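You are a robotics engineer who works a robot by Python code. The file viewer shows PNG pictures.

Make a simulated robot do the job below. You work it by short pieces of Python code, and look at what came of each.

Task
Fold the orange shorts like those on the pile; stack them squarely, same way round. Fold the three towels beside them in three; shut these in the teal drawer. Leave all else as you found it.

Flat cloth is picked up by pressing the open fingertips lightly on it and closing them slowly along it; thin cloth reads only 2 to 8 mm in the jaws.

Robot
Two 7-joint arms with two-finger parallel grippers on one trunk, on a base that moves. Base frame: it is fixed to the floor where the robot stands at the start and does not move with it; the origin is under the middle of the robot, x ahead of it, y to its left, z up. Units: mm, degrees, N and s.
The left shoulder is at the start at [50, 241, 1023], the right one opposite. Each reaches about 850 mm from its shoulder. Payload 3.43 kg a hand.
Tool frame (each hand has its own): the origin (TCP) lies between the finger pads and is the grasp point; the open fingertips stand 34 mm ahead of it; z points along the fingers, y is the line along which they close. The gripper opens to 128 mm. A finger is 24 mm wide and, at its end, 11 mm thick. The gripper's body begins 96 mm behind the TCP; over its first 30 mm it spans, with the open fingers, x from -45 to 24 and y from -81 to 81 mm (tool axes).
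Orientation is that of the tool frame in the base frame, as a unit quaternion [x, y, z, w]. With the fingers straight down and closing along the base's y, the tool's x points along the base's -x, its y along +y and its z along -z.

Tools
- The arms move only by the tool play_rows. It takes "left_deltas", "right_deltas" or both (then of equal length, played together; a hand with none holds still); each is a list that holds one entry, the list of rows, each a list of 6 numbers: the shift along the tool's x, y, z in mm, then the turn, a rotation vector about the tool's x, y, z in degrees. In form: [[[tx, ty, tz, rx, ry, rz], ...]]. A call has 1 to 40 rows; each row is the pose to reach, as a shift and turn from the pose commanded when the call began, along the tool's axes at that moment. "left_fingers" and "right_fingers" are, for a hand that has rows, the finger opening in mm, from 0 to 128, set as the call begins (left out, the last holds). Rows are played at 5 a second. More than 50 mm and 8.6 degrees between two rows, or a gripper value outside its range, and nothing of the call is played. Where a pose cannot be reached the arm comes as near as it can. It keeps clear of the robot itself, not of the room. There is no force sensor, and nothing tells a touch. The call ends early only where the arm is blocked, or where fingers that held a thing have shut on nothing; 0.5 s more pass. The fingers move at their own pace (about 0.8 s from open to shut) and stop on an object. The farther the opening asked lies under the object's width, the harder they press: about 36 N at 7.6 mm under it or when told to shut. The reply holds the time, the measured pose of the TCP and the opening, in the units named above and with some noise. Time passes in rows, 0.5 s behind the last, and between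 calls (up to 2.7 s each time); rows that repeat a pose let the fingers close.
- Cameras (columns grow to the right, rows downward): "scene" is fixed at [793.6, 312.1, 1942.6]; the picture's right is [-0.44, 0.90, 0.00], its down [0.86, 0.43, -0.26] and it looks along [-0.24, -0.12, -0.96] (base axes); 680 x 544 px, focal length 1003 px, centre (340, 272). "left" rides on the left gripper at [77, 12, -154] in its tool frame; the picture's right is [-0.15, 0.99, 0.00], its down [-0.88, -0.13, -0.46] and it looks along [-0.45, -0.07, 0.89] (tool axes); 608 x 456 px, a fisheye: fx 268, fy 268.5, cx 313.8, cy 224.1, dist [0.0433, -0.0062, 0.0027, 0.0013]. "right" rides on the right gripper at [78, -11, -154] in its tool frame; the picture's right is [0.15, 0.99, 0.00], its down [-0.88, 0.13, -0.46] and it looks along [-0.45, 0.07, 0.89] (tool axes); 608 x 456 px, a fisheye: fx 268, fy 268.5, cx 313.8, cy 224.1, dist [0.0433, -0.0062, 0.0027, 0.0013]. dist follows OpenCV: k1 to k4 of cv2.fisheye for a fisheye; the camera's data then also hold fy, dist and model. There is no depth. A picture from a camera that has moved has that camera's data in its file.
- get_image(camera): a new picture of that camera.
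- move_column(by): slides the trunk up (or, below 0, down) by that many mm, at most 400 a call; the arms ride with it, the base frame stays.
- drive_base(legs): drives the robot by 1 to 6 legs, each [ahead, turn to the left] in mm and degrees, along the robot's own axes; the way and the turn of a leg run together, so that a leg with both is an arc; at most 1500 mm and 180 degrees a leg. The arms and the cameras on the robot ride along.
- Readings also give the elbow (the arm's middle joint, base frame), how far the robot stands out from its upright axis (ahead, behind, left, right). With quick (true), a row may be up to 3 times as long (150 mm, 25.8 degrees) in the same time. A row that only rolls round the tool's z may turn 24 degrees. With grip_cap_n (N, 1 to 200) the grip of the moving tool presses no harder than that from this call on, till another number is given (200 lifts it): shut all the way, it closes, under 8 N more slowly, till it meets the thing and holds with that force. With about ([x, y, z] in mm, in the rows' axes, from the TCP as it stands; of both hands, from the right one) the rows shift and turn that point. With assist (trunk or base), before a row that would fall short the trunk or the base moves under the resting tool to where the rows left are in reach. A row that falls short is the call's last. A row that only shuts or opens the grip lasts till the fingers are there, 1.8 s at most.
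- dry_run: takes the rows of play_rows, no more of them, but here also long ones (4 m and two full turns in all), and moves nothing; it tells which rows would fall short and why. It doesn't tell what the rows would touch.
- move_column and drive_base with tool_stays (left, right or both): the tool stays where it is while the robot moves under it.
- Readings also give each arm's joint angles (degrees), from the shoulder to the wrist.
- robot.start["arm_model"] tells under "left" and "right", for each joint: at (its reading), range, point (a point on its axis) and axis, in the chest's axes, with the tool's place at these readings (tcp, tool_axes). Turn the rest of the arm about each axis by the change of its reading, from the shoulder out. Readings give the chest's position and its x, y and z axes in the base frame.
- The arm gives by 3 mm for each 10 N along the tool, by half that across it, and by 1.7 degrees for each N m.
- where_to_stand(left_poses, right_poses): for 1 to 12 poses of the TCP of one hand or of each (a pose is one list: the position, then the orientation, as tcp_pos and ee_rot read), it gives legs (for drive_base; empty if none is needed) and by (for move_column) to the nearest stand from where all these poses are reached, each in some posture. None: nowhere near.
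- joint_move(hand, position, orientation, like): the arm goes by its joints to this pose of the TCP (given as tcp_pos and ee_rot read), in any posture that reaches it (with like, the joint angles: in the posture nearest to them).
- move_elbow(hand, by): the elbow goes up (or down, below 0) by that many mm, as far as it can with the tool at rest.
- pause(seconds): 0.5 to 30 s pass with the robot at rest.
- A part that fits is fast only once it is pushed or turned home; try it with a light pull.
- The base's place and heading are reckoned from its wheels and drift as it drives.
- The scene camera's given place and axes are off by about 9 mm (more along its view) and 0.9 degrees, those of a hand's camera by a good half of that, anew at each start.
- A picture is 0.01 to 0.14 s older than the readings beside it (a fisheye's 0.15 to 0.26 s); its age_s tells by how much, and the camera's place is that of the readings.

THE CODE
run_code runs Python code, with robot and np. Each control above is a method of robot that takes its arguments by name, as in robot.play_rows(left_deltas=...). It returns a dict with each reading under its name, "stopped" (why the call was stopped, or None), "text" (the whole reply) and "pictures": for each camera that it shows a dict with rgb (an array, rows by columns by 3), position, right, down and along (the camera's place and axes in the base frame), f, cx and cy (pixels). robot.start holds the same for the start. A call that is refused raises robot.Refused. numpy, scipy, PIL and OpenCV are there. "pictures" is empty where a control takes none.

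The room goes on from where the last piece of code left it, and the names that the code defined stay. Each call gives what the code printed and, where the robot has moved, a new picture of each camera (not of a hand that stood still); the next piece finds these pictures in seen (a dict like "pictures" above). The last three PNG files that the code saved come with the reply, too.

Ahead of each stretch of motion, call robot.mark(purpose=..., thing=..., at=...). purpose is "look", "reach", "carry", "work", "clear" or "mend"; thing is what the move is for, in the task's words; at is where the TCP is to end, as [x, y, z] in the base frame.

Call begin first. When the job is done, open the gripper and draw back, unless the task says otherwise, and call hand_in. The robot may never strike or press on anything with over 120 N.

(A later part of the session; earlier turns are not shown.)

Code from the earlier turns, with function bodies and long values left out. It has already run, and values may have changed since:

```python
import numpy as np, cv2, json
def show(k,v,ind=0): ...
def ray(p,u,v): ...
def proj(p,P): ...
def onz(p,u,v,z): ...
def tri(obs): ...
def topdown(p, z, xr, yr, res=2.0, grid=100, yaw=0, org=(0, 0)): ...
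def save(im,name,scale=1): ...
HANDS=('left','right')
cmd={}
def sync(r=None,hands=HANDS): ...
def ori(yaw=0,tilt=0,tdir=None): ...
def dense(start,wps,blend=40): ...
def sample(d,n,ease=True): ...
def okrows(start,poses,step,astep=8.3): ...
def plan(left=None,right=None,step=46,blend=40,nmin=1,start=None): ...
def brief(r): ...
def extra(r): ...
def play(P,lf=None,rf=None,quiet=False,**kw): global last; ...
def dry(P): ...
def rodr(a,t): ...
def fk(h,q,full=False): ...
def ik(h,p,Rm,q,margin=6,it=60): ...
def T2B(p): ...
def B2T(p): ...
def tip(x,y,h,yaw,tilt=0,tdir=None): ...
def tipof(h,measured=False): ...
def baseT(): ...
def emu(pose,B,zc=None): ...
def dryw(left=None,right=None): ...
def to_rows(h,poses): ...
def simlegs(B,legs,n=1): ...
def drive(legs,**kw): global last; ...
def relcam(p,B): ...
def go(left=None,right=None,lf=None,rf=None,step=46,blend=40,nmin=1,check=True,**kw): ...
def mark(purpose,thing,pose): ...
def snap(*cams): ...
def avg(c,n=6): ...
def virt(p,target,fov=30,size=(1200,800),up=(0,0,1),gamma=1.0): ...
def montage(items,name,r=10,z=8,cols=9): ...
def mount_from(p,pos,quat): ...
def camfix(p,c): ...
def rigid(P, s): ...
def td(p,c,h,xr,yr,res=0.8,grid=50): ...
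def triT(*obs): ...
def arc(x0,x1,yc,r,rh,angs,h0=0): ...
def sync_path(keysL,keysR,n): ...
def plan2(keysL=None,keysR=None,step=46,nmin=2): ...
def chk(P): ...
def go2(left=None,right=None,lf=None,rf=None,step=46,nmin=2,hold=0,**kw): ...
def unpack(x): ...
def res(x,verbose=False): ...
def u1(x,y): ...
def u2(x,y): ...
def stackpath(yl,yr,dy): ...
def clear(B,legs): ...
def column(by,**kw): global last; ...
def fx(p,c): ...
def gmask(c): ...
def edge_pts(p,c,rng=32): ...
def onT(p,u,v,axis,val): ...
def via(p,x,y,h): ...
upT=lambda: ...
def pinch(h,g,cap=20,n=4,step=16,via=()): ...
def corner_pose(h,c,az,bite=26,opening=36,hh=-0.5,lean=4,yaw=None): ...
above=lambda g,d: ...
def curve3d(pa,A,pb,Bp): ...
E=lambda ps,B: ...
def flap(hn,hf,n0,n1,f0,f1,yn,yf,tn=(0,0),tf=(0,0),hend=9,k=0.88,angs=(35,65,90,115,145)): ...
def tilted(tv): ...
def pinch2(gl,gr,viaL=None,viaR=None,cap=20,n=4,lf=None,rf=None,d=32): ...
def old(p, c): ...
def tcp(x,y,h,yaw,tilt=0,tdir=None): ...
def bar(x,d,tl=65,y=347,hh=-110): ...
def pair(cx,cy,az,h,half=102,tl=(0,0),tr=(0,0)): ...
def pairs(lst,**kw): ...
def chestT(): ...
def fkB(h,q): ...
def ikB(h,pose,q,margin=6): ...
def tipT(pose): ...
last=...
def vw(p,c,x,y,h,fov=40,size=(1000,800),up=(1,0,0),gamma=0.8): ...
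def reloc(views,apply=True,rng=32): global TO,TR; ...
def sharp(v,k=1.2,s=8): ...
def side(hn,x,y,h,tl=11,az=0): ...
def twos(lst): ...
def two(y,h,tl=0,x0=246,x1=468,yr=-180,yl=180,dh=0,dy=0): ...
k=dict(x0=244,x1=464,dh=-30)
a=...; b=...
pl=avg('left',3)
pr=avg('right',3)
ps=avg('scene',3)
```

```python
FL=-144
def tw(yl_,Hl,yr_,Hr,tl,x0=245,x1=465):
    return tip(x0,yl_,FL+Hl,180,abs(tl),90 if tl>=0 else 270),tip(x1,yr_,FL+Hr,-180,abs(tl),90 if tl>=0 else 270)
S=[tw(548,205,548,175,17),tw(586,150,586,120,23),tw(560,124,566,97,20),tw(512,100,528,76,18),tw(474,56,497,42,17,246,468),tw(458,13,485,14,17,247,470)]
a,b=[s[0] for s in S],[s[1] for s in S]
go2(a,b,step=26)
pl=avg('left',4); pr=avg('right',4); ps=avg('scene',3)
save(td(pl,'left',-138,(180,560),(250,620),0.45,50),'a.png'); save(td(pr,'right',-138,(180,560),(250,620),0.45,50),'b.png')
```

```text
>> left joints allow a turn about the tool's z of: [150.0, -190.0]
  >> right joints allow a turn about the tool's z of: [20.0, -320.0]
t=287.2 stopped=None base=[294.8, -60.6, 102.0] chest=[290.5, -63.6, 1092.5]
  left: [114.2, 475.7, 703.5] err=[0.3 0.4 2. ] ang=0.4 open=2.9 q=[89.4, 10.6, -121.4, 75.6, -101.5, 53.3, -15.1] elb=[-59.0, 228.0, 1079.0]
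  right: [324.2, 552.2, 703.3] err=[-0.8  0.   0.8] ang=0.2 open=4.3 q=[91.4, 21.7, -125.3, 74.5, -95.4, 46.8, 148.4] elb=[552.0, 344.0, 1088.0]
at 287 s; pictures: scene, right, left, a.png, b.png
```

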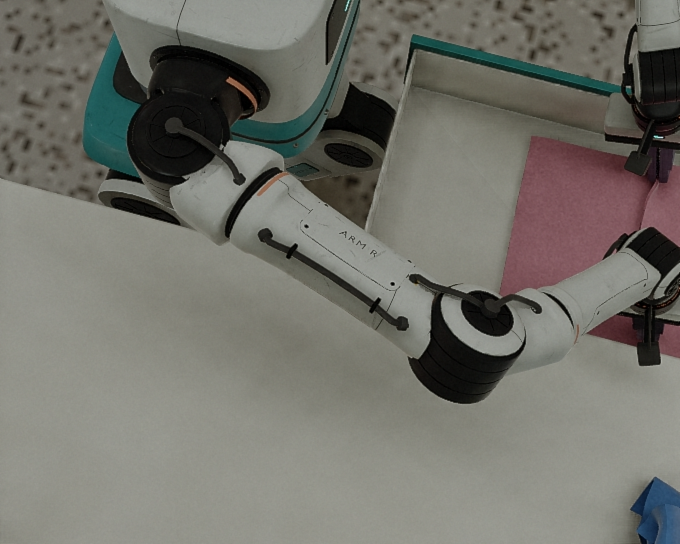

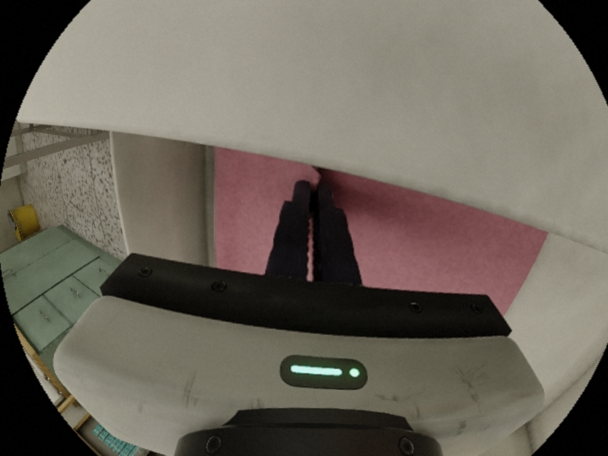

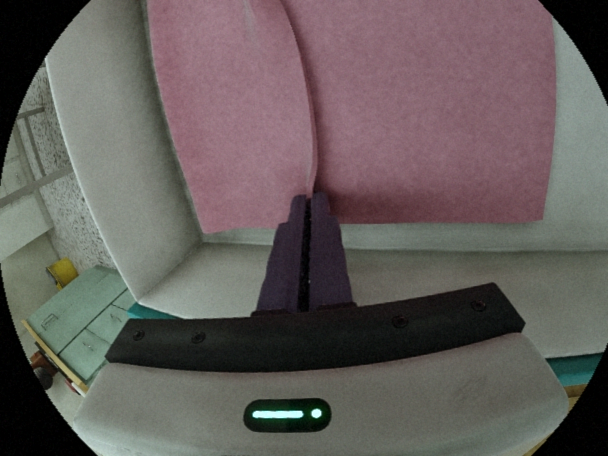

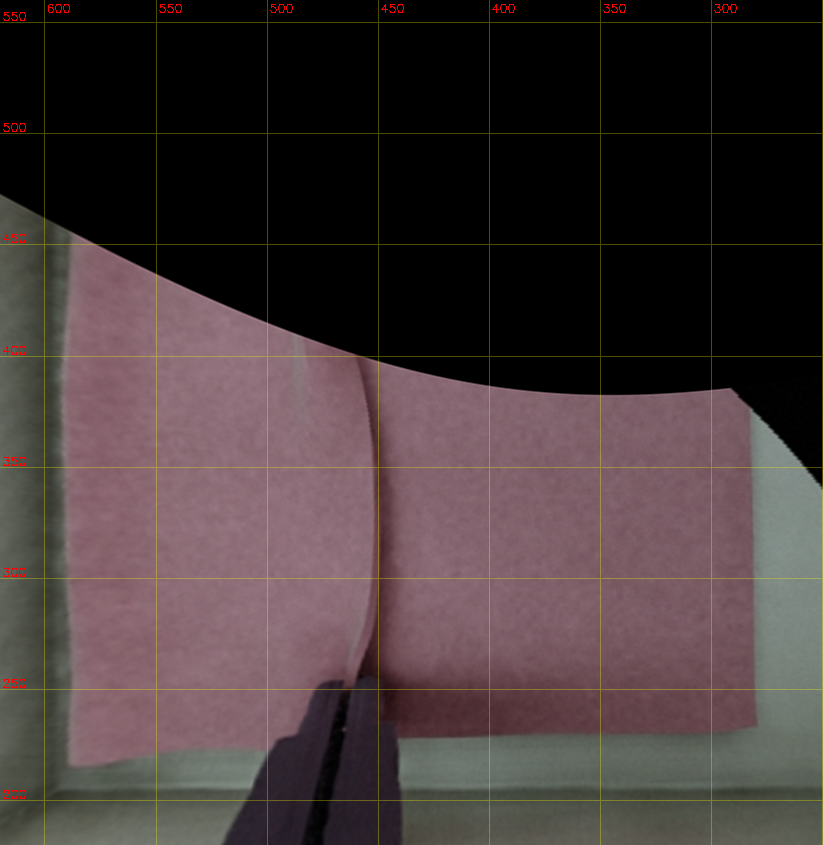

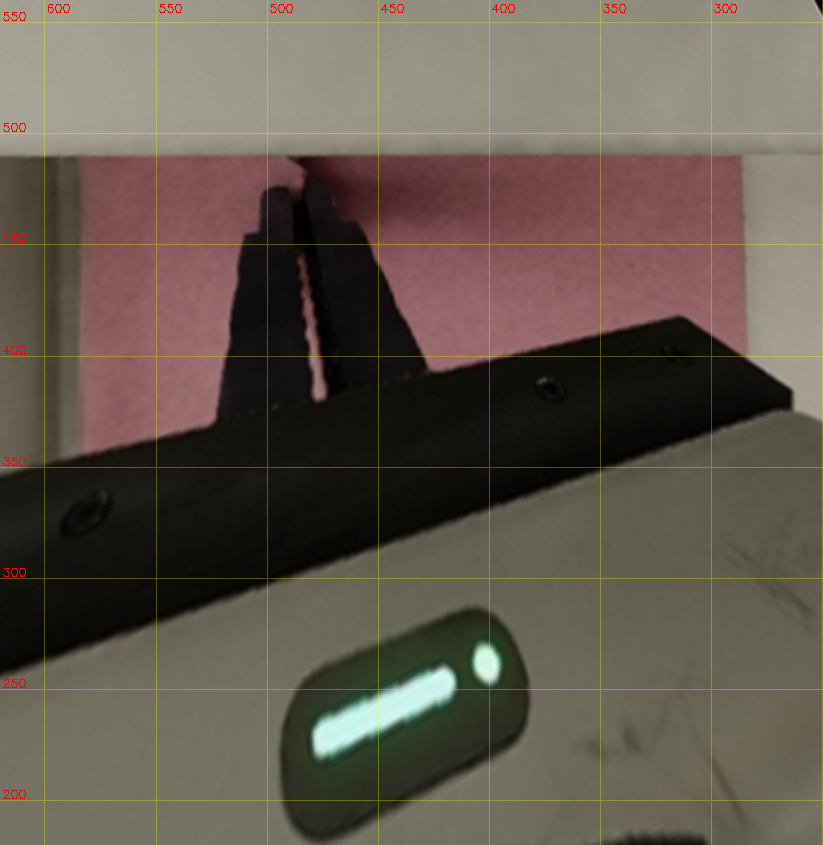

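```python
gl=tip(254,289,-144,181,4,90); gr=tip(487,292,-144,-176,4,90)
a0,b0=tw(452,19,479,20,17,247,470); a1,b1=tw(446,24,473,25,16,247,470); a2,b2=tw(432,55,458,55,14,248,472)
dryw([a2,above(gl,30),gl],[b2,above(gr,30),gr])
play({'left':[a0,a1,a1,a2],'right':[b0,b1,b1,b2]},lf=34,rf=34,quiet=True)
mark('reach','pink towel',gl)
go2([tip(252,340,-85,180,8,90),above(gl,32)],[tip(482,350,-85,-178,8,90),above(gr,32)],step=44,quiet=True)
pl=avg('left',4); pr=avg('right',4); ps=avg('scene',3)
save(td(pl,'left',-140,(180,560),(220,620),0.45,50),'a.png'); save(td(pr,'right',-140,(180,560),(220,620),0.45,50),'b.png'); save(td(ps,'scene',-140,(180,560),(220,620),0.45,50),'c.png')
```

```text
every row is in reach
  >> left joints allow a turn about the tool's z of: [150.0, -190.0]
  >> right joints allow a turn about the tool's z of: [20.0, -320.0]
  >> left joints allow a turn about the tool's z of: [170.0, -170.0]
  >> right joints allow a turn about the tool's z of: [10.0, -330.0]
at 290 s; pictures: scene, right, left, a.png, b.png, c.png
```

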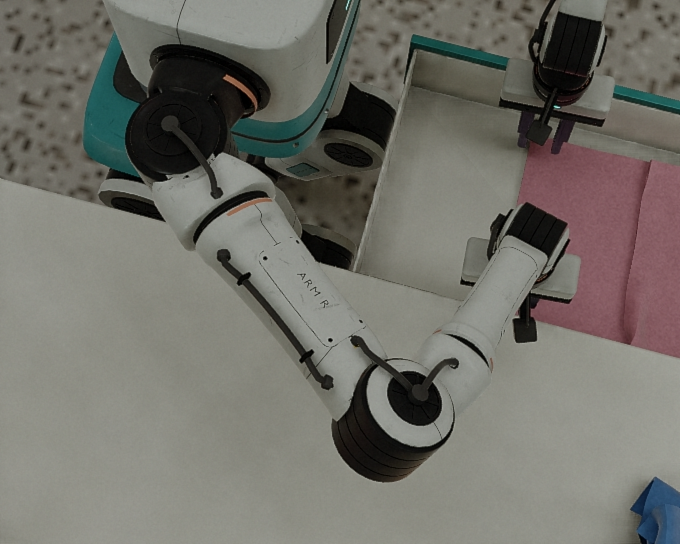

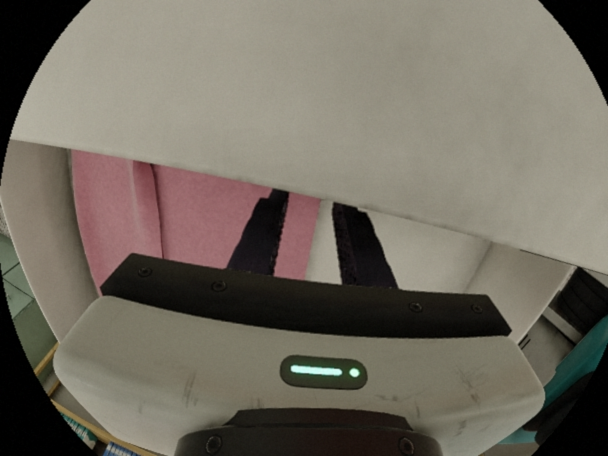

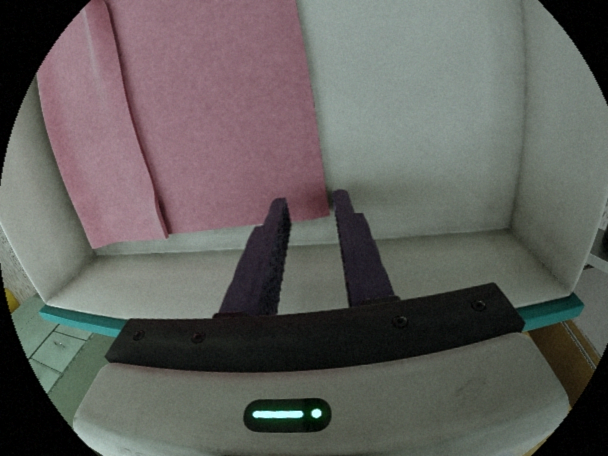

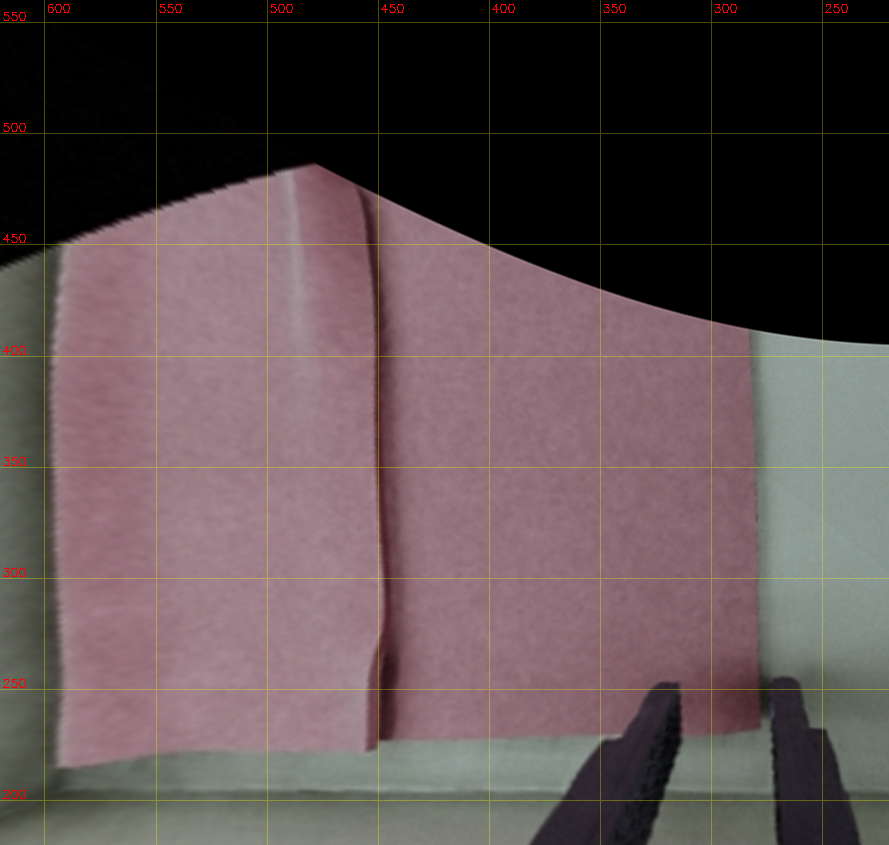

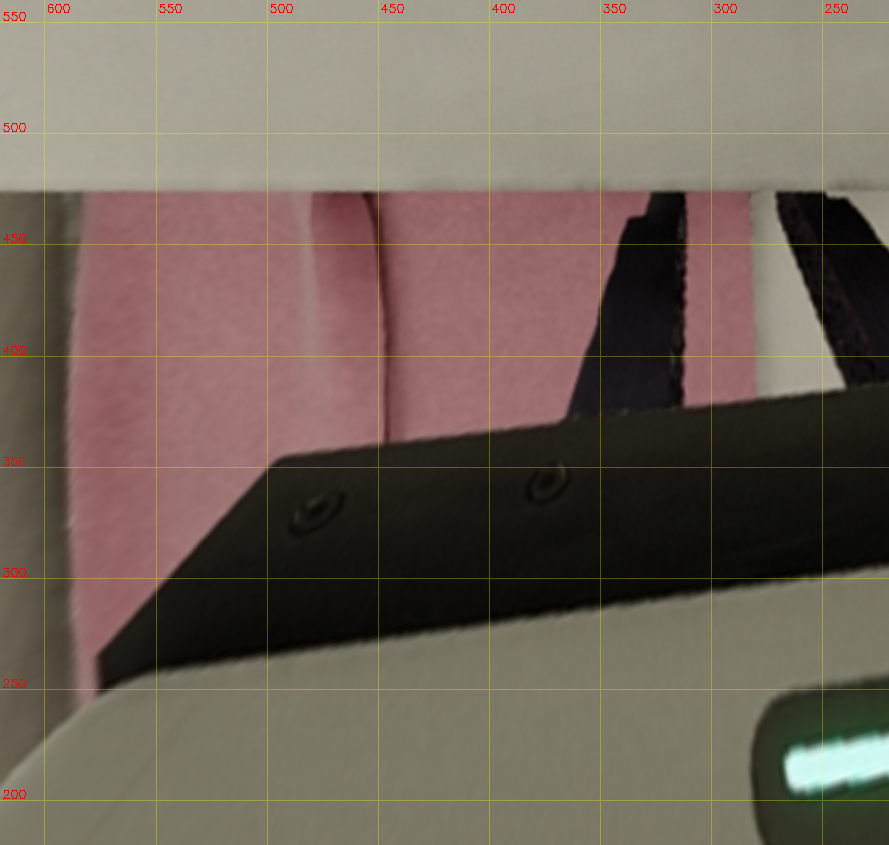

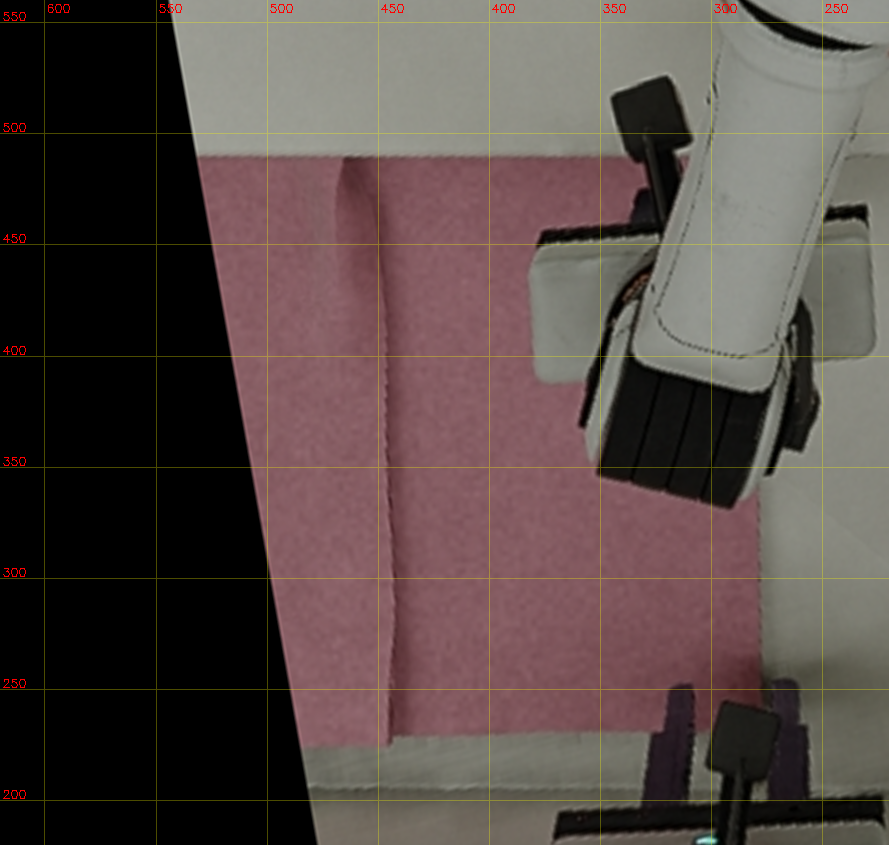

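```python
gl=tip(254,288,-143.5,181,4,90); gr=tip(487,292,-143.5,-176,4,90)
go2([gl],[gr],step=16,quiet=True)
print('press err',[np.array(last[h+'_tcp_pos'])-cmd[h][0] for h in HANDS])
r=play({'left':[gl]*4,'right':[gr]*4},lf=0,rf=0,grip_cap_n=30)
pl=avg('left',3); pr=avg('right',3)
save(vw(pl,'left',260,290,-140,40,(900,700),up=(1,0,0),gamma=0.6)['rgb'],'a.png')
```

```text
>> left joints allow a turn about the tool's z of: [170.0, -210.0]
  >> right joints allow a turn about the tool's z of: [10.0, -330.0]
press err [array([0.2, 0. , 2. ]), array([-0.5,  0.4,  1.6])]
  >> left joints allow a turn about the tool's z of: [170.0, -210.0]
  >> right joints allow a turn about the tool's z of: [10.0, -330.0]
t=293.3 stopped=None base=[294.8, -60.6, 102.0] chest=[290.5, -64.3, 1092.7]
  left: [159.1, 320.8, 694.3] err=[1.5 2.1 3.9] ang=0.7 open=3.5 q=[91.6, 14.5, -122.9, 100.9, -100.1, 57.2, 2.2] elb=[-79.0, 221.0, 1090.0]
  right: [381.6, 375.3, 695.5] err=[-2.  -0.1  5.1] ang=0.1 open=5.6 q=[89.1, 39.6, -120.4, 109.4, -106.4, 59.8, 160.1] elb=[644.0, 318.0, 1078.0]
at 293 s; pictures: scene, right, left, a.png
```

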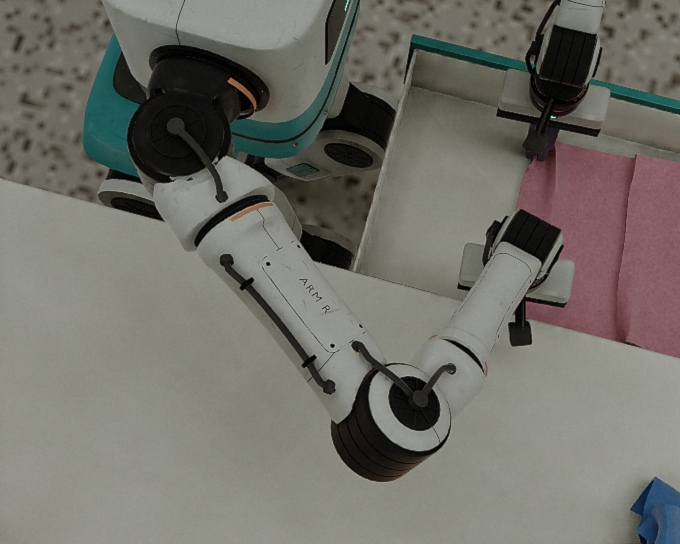

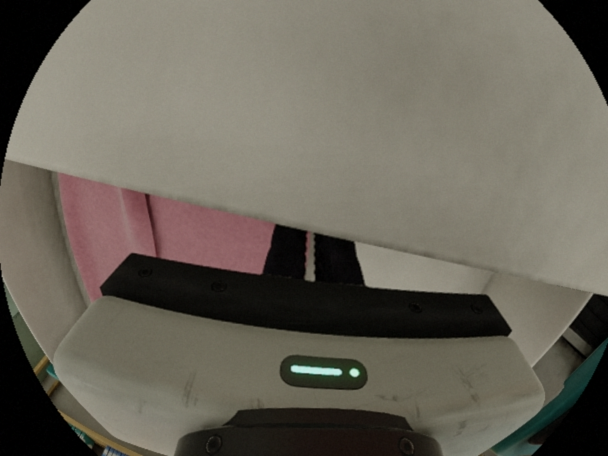

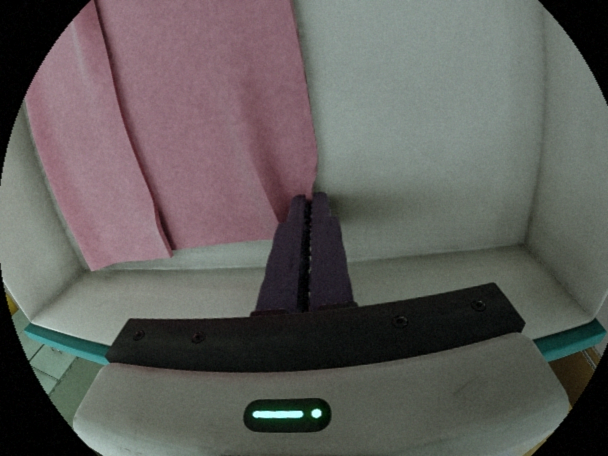

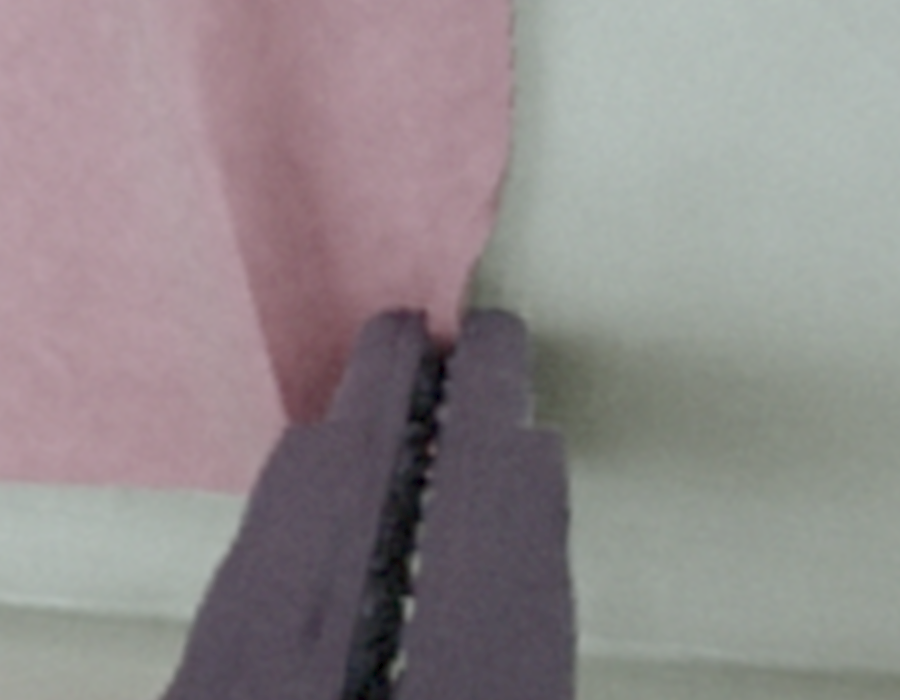

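```python
def arc(y0,y1,x0,x1,t0,t1,Hend=17,k=0.88,x0e=None,x1e=None,yr0=-180,yr1=-180,angs=(12,35,65,90,115,145,180),F=-144,dy0=0,dy1=0):
    A=[];B=[]; r=abs(y1-y0)/2
    for a in angs:
        f=(1-np.cos(np.radians(a)))/2; g=a/180; y=y0+(y1-y0)*f; H=k*r*np.sin(np.radians(a))+Hend*g+3*(1-g); t=t0+(t1-t0)*f
        xa=x0+((x0e or x0)-x0)*f; xb=x1+((x1e or x1)-x1)*f
        A.append(tip(xa,y,F+H,180,abs(t),90 if t>=0 else 270)); B.append(tip(xb,y+dy0+(dy1-dy0)*f,F+H,yr0+(yr1-yr0)*min(1,2*g),abs(t),90 if t>=0 else 270))
    return A,B
for t in (10,12,14,16):
    a,b=arc(289,563,254,487,4,t,x0e=246,x1e=479,yr0=-176,dy0=3,dy1=2)
    print(t,end=' '); r=dryw(a,b)
    if 'every row' in r['text']: break
mark('work','pink towel',a[-1])
go2(a[:4],b[:4],step=28,lf=0,rf=0,grip_cap_n=60)
assert last['left_opening']>1.5 and last['right_opening']>1.5
go2(a[4:],b[4:],step=26)
pl=avg('left',4); pr=avg('right',4); ps=avg('scene',3)
save(td(pl,'left',-134,(180,560),(350,620),0.4,50),'a.png'); save(td(pr,'right',-134,(180,560),(350,620),0.4,50),'b.png')
```

```text
10 left hand would fall short: row 7 (row 7: the arm is stretched; short by 30.0 mm and 0.0 degrees; the last pose is in reach with the trunk moved by -100.0 mm; with assist the robot looks for a place from which the rows are in reach)
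12 left hand would fall short: row 7 (row 7: joint 4 at its end (1 is at the shoulder); short by 13.0 mm and 0.0 degrees; the last pose is in reach with the trunk moved by -50.0 mm; with assist the robot looks for a place from which the rows are in reach)
14 every row is in reach
  >> left joints allow a turn about the tool's z of: [140.0, -210.0]
  >> right joints allow a turn about the tool's z of: [20.0, -310.0]
t=295.8 stopped=None base=[294.8, -60.6, 102.0] chest=[290.4, -63.3, 1092.3]
  left: [123.1, 449.4, 820.6] err=[0.  0.1 0.5] ang=0.3 open=3.2 q=[101.0, 14.6, -113.3, 81.6, -84.3, 68.1, -23.5] elb=[-77.0, 217.0, 1143.0]
  right: [348.3, 504.4, 820.5] err=[-1.1 -0.2  0.4] ang=0.3 open=3.0 q=[99.1, 33.5, -110.2, 89.0, -89.3, 69.6, 144.0] elb=[613.0, 329.0, 1128.0]
  >> left joints allow a turn about the tool's z of: [110.0, -240.0]
  >> right joints allow a turn about the tool's z of: [50.0, -290.0]
t=298.4 stopped=None base=[294.8, -60.6, 102.0] chest=[290.5, -63.7, 1092.4]
  left: [88.9, 579.8, 708.2] err=[0.2 0.8 2.2] ang=0.3 open=3.2 q=[76.6, -11.6, -109.6, 11.6, -82.7, 61.0, -62.9] elb=[63.0, 236.0, 1016.0]
  right: [314.5, 633.4, 707.6] err=[-0.7 -0.4  1.6] ang=0.3 open=3.0 q=[79.3, 9.0, -106.2, 33.8, -87.4, 58.6, 116.6] elb=[482.0, 338.0, 1029.0]
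at 298 s; pictures: scene, right, left, a.png, b.png
```

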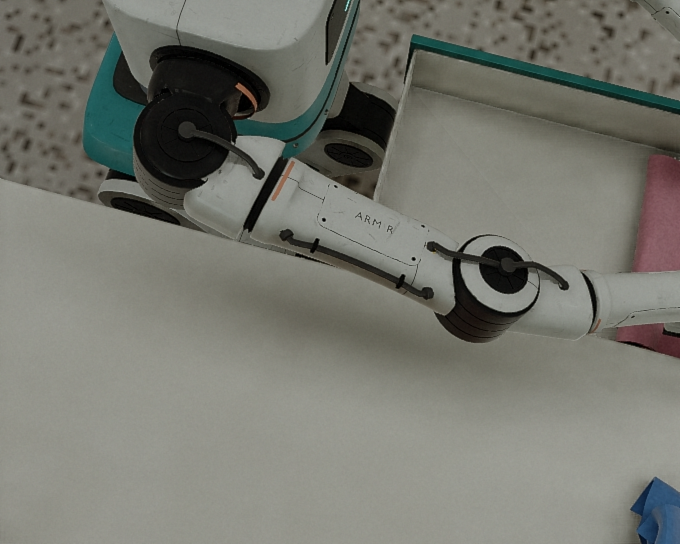

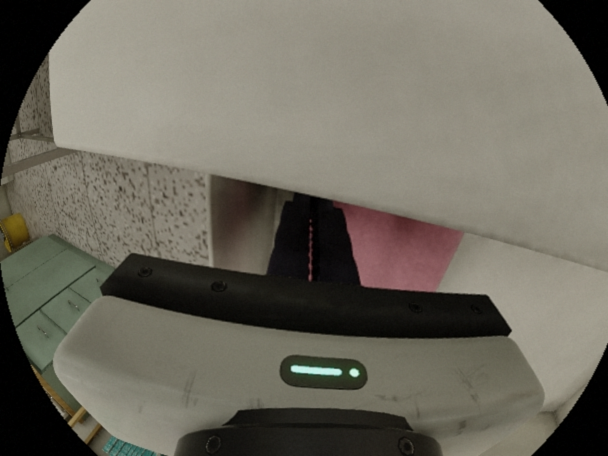

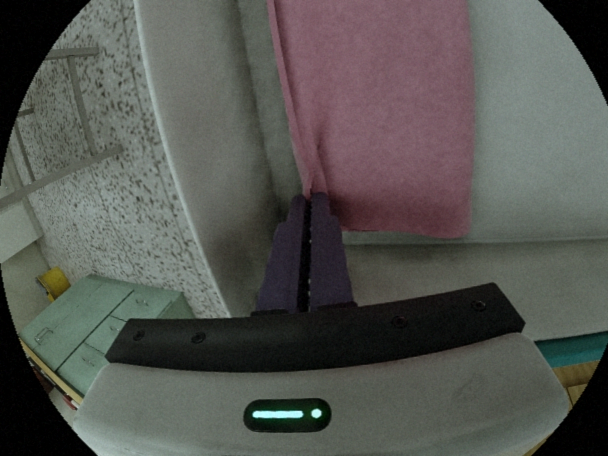

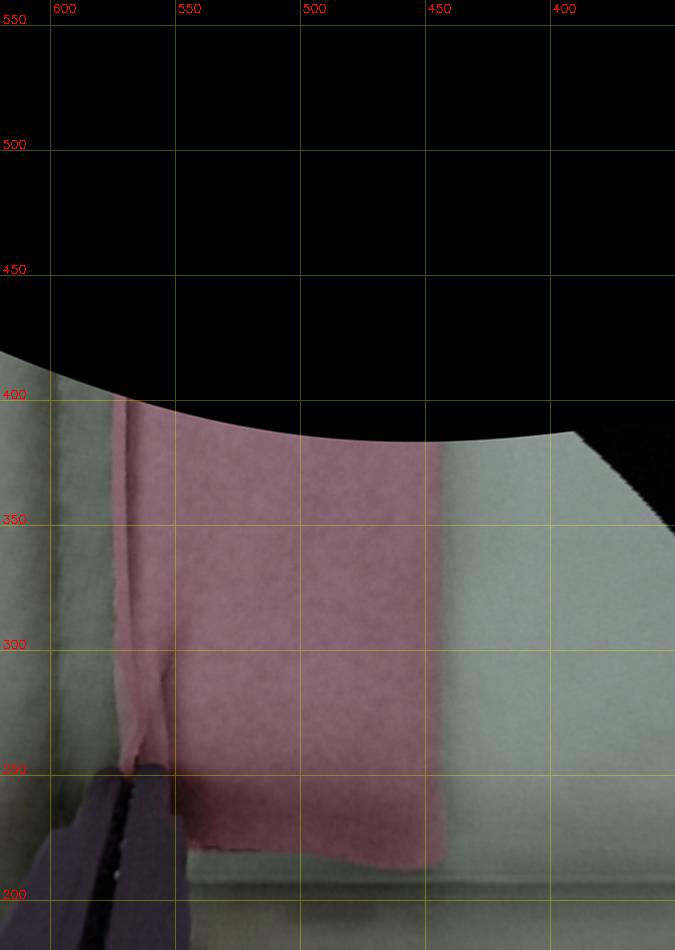

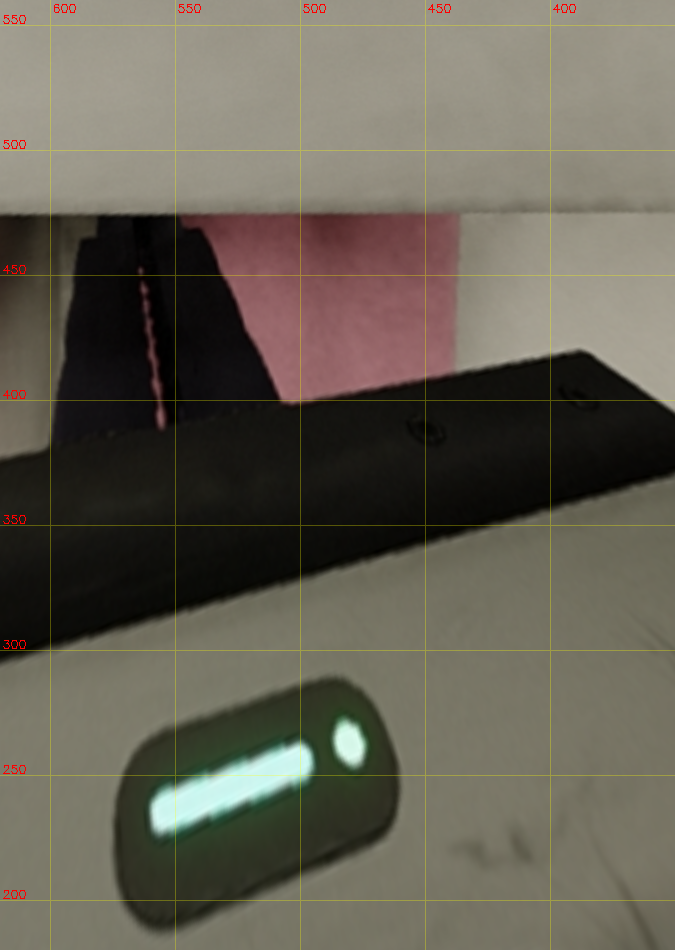

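```python
mark('clear','pink towel',two(470,60)[0])
S=[tw(558,22,560,22,14,246,479),tw(551,22,553,22,14,246,479)]
play({'left':[s[0] for s in S],'right':[s[1] for s in S]},quiet=True)
S=[tw(551,26,553,26,14,246,479),tw(551,30,553,30,14,246,479),tw(550,50,552,50,14,246,479),tw(545,90,547,90,13,247,477),tw(525,135,527,135,10,250,470),tw(495,170,497,170,5,252,465)]
play({'left':[s[0] for s in S],'right':[s[1] for s in S]},lf=30,rf=30,quiet=True)
pl=avg('left',5); pr=avg('right',5); ps=avg('scene',3)
save(td(pl,'left',-132,(180,560),(380,620),0.4,50),'a.png'); save(td(pr,'right',-132,(180,560),(380,620),0.4,50),'b.png')
save(sharp(vw(pr,'right',500,510,-130,40,(1200,700),gamma=0.6)['rgb']),'c.png')
```

```text
>> left joints allow a turn about the tool's z of: [120.0, -220.0]
  >> right joints allow a turn about the tool's z of: [50.0, -290.0]
  >> left joints allow a turn about the tool's z of: [120.0, -220.0]
  >> right joints allow a turn about the tool's z of: [40.0, -300.0]
at 301 s; pictures: scene, right, left, a.png, b.png, c.png
```

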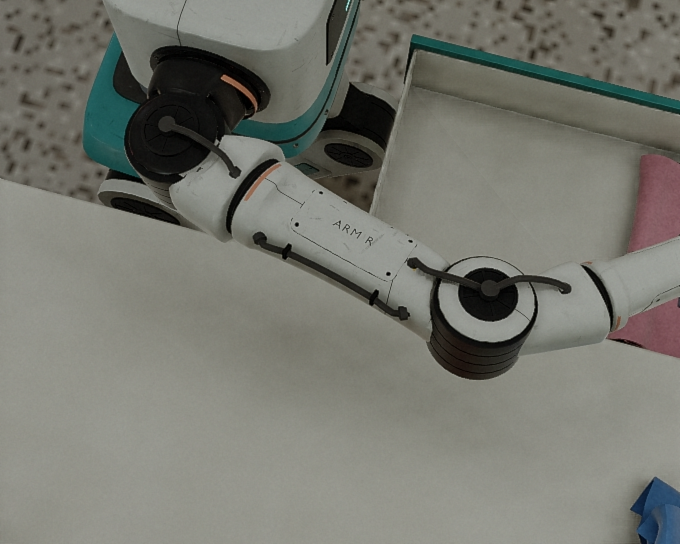

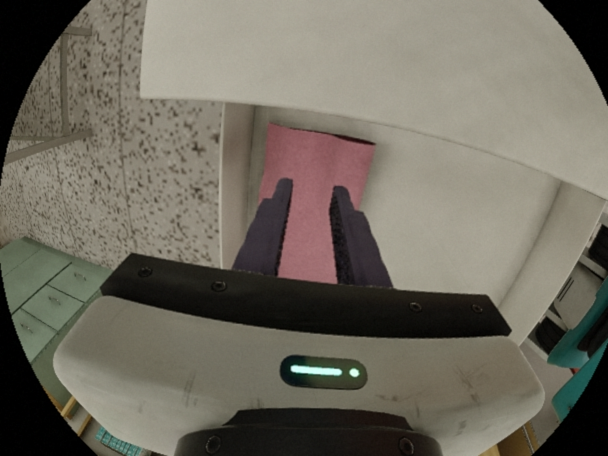

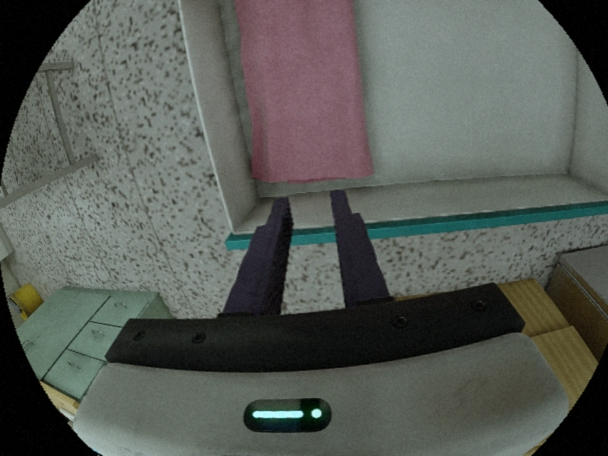

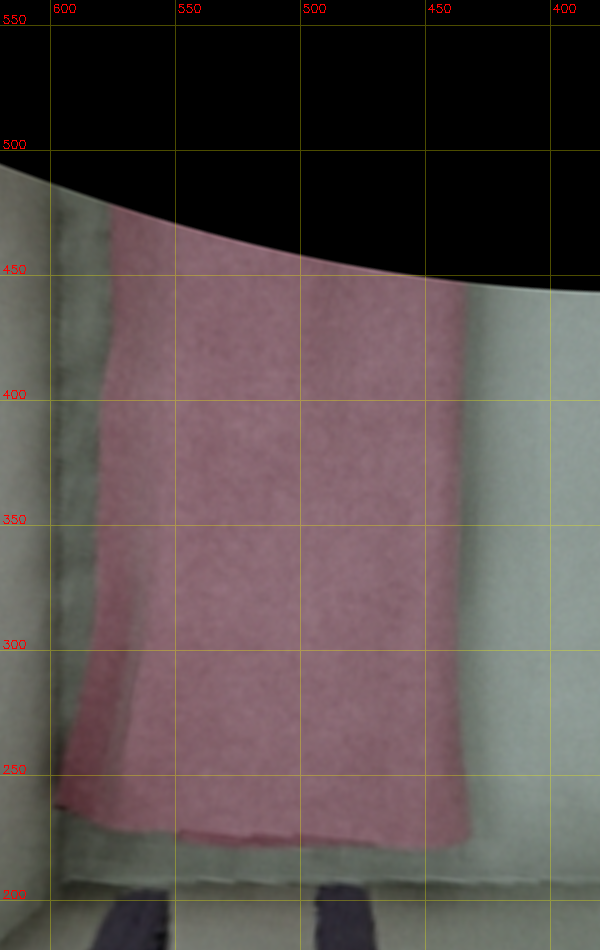

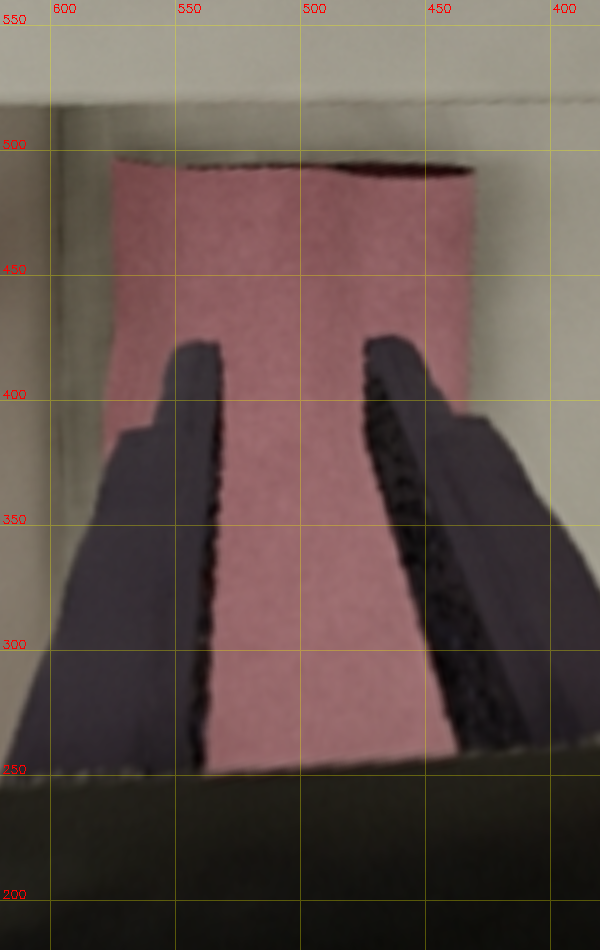

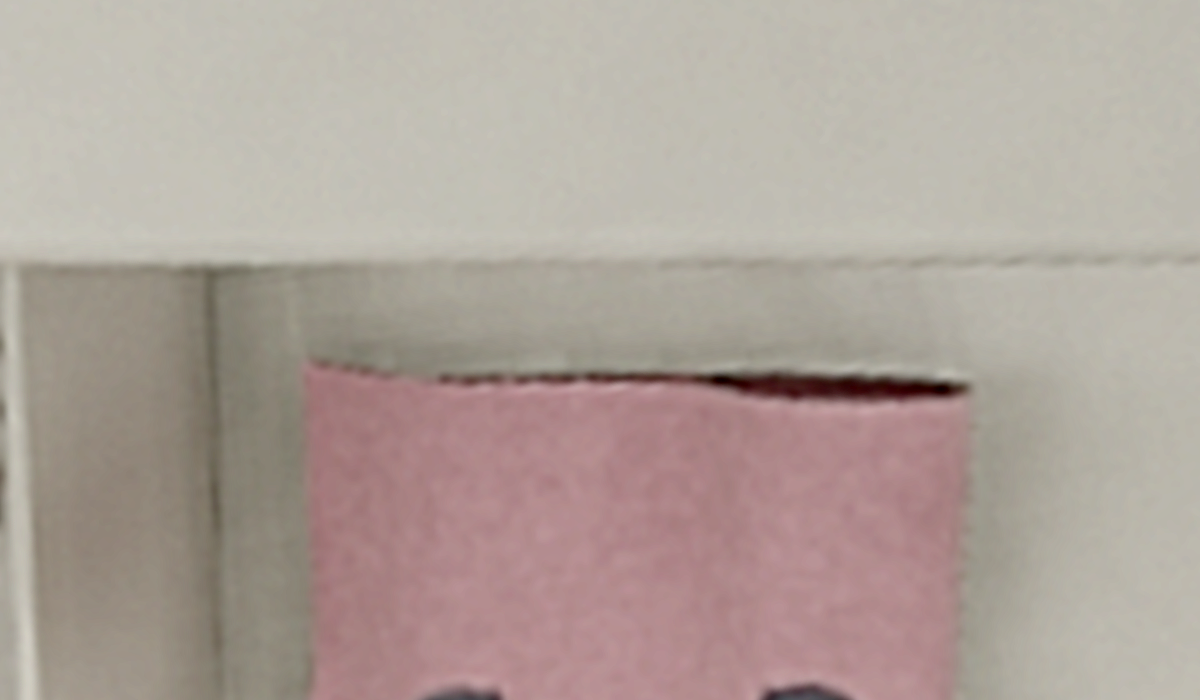

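```python
g=tip(700,470,190,-140,30,50)
mark('reach','blue towel',g)
go2(right=[tip(520,480,120,-168,12,70),g],step=44)
pr=avg('right',6); ps=avg('scene',4)
VB0=pr
save(td(pr,'right',12,(620,1260),(330,780),0.5,50),'a.png')
save(sharp(vw(pr,'right',830,570,10,70,(1300,1000),up=(0,0,1),gamma=0.7)['rgb'],0.8,6),'b.png')
```

```text
>> right joints allow a turn about the tool's z of: [90.0, -250.0]
t=303.6 stopped=None base=[294.8, -60.6, 102.0] chest=[290.4, -63.2, 1092.6]
  left: [108.7, 519.5, 860.1] err=[-0.1  0.3  0.2] ang=0.1 open=30.3 q=[98.6, 4.8, -108.7, 51.1, -75.5, 78.1, -44.6] elb=[-26.0, 236.0, 1132.0]
  right: [541.9, 583.8, 1019.7] err=[-0.5 -0.4  0.3] ang=0.2 open=30.0 q=[121.0, 50.3, -110.7, 89.4, -99.8, 85.9, 85.0] elb=[699.0, 264.0, 1196.0]
at 304 s; pictures: scene, right, a.png, b.png
```

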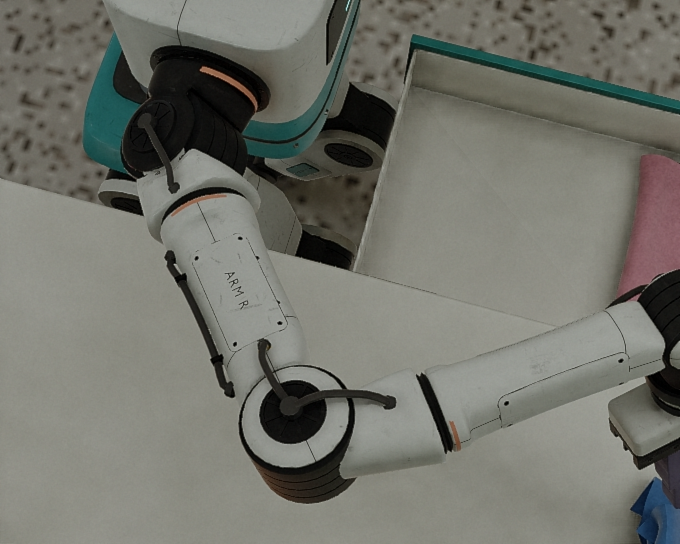

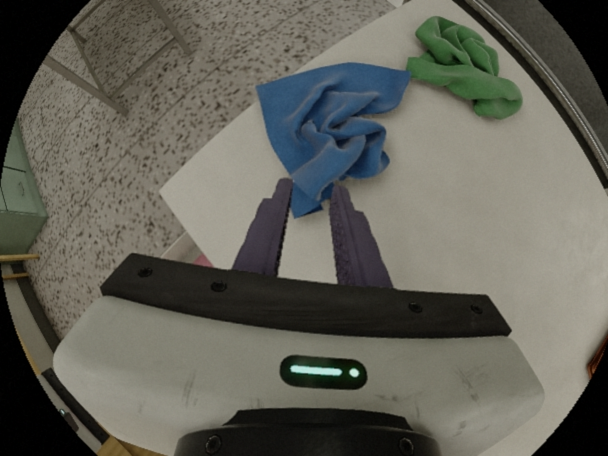

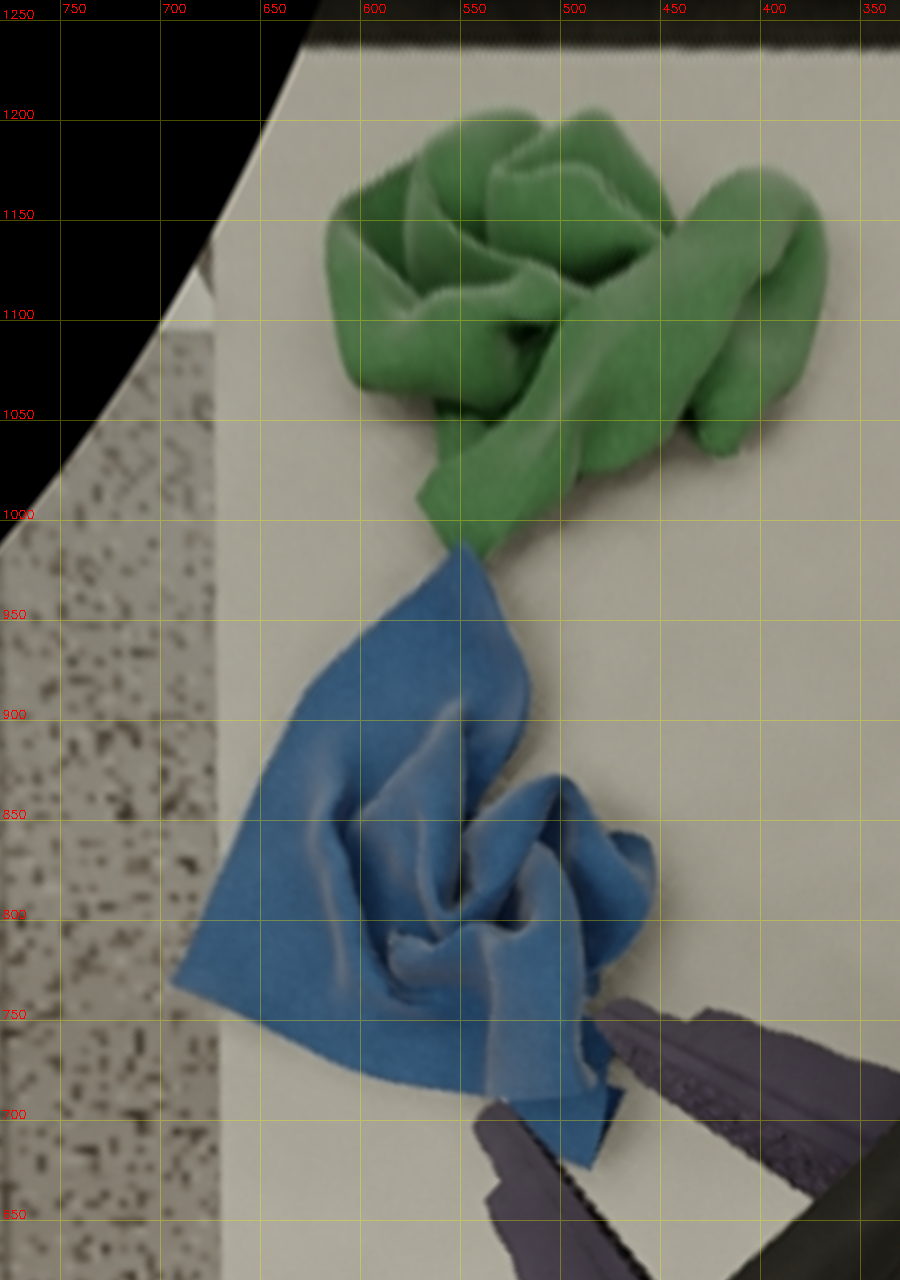

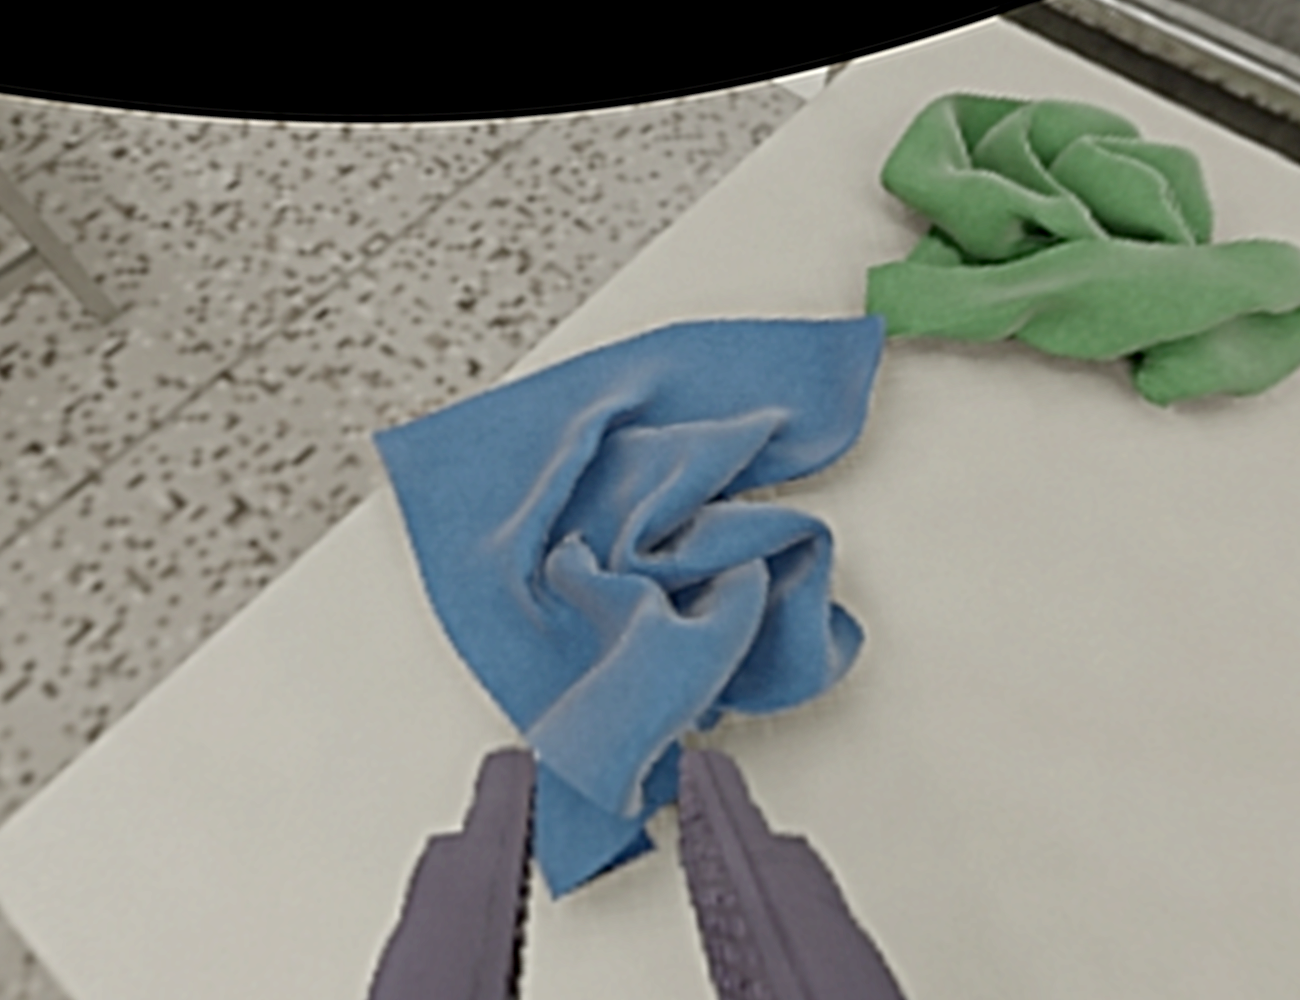

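```python
g=tip(800,556,13,-114,21,66)
KR=[tip(765,510,110,-122,25,60),tip(792,540,55,-114,21,66)]
SL=[tip(795,520,16,-114,18,66),tip(770,400,16,-114,6,66),tip(725,190,16,-114,0,66),tip(695,20,16,-114,0,66)]
dryw(right=KR+[g]+SL)
go2(right=KR,rf=62,step=44,quiet=True)
go2(right=[g],step=16,quiet=True)
print('press err',np.array(last['right_tcp_pos'])-cmd['right'][0])
```

```text
right hand would fall short: row 7 (row 7: joint 4 at its end (1 is at the shoulder); short by 63.0 mm and 0.0 degrees; the last pose is in reach with the trunk moved by -150.0 mm; with assist the robot looks for a place from which the rows are in reach)
  >> right joints allow a turn about the tool's z of: [140.0, -200.0]
  >> right joints allow a turn about the tool's z of: [140.0, -190.0]
press err [-0.6 -0.4  2.1]
at 307 s; pictures: scene, right
```

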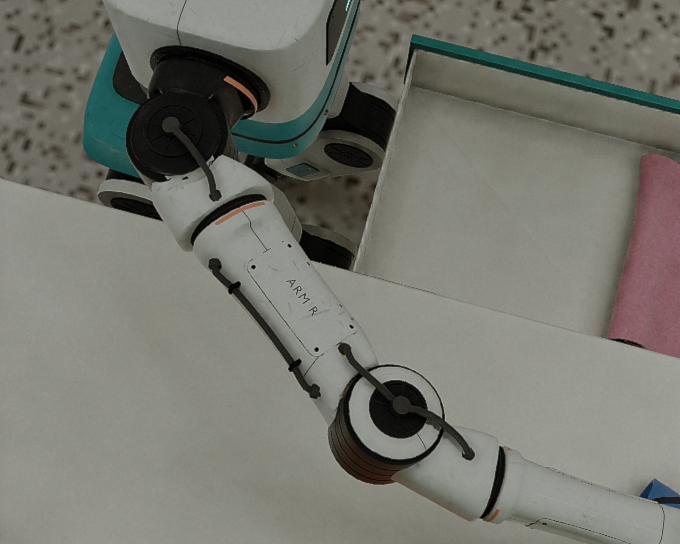

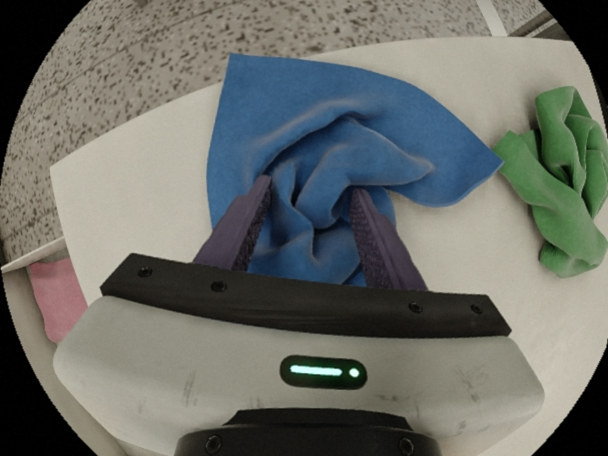

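```python
for end in [(685,20,22,-114,18,-114),(690,50,22,-114,15,-114),(700,80,20,-114,12,-114)]:
    SL=[tip(795,520,18,-114,18,66),tip(770,400,17,-114,8,66),tip(725,200,18,-114,4,-114),tip(*end)]
    r=dryw(right=SL)
    if 'every row' in r['text']: break
print(end)
play({'right':[g]*4},rf=0,grip_cap_n=35)
mark('carry','blue towel',SL[-1])
go2(right=SL,step=34)
pr=avg('right',4); ps=avg('scene',4)
save(td(pr,'right',8,(520,1020),(-150,400),0.6,50),'a.png')
```

```text
every row is in reach
(685, 20, 22, -114, 18, -114)
  >> right joints allow a turn about the tool's z of: [140.0, -190.0]
t=309.6 stopped=None base=[294.8, -60.6, 102.0] chest=[290.3, -63.4, 1091.5]
  left: [108.7, 519.4, 860.3] err=[-0.1  0.2  0.4] ang=0.1 open=30.3 q=[98.7, 4.8, -108.7, 51.1, -75.5, 78.2, -44.6] elb=[-26.0, 236.0, 1132.0]
  right: [624.7, 693.1, 846.3] err=[-1.  -0.8  1.6] ang=0.3 open=10.3 q=[94.6, 41.5, -109.0, 43.3, -85.0, 62.3, 25.8] elb=[652.0, 314.0, 1105.0]
  >> right joints allow a turn about the tool's z of: [120.0, -220.0]
t=313.7 stopped=None base=[294.8, -60.6, 102.0] chest=[290.3, -63.3, 1094.2]
  left: [108.7, 519.5, 860.4] err=[-0.1  0.3  0.5] ang=0.1 open=30.3 q=[98.4, 4.7, -108.8, 51.0, -75.6, 78.0, -44.6] elb=[-26.0, 236.0, 1133.0]
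  right: [638.7, 167.6, 854.9] err=[-0.9 -0.5  0.6] ang=0.5 open=10.1 q=[101.9, 114.7, -102.5, 140.4, -80.7, 104.0, 50.9] elb=[822.0, -10.0, 1067.0]
at 314 s; pictures: scene, right, a.png
```

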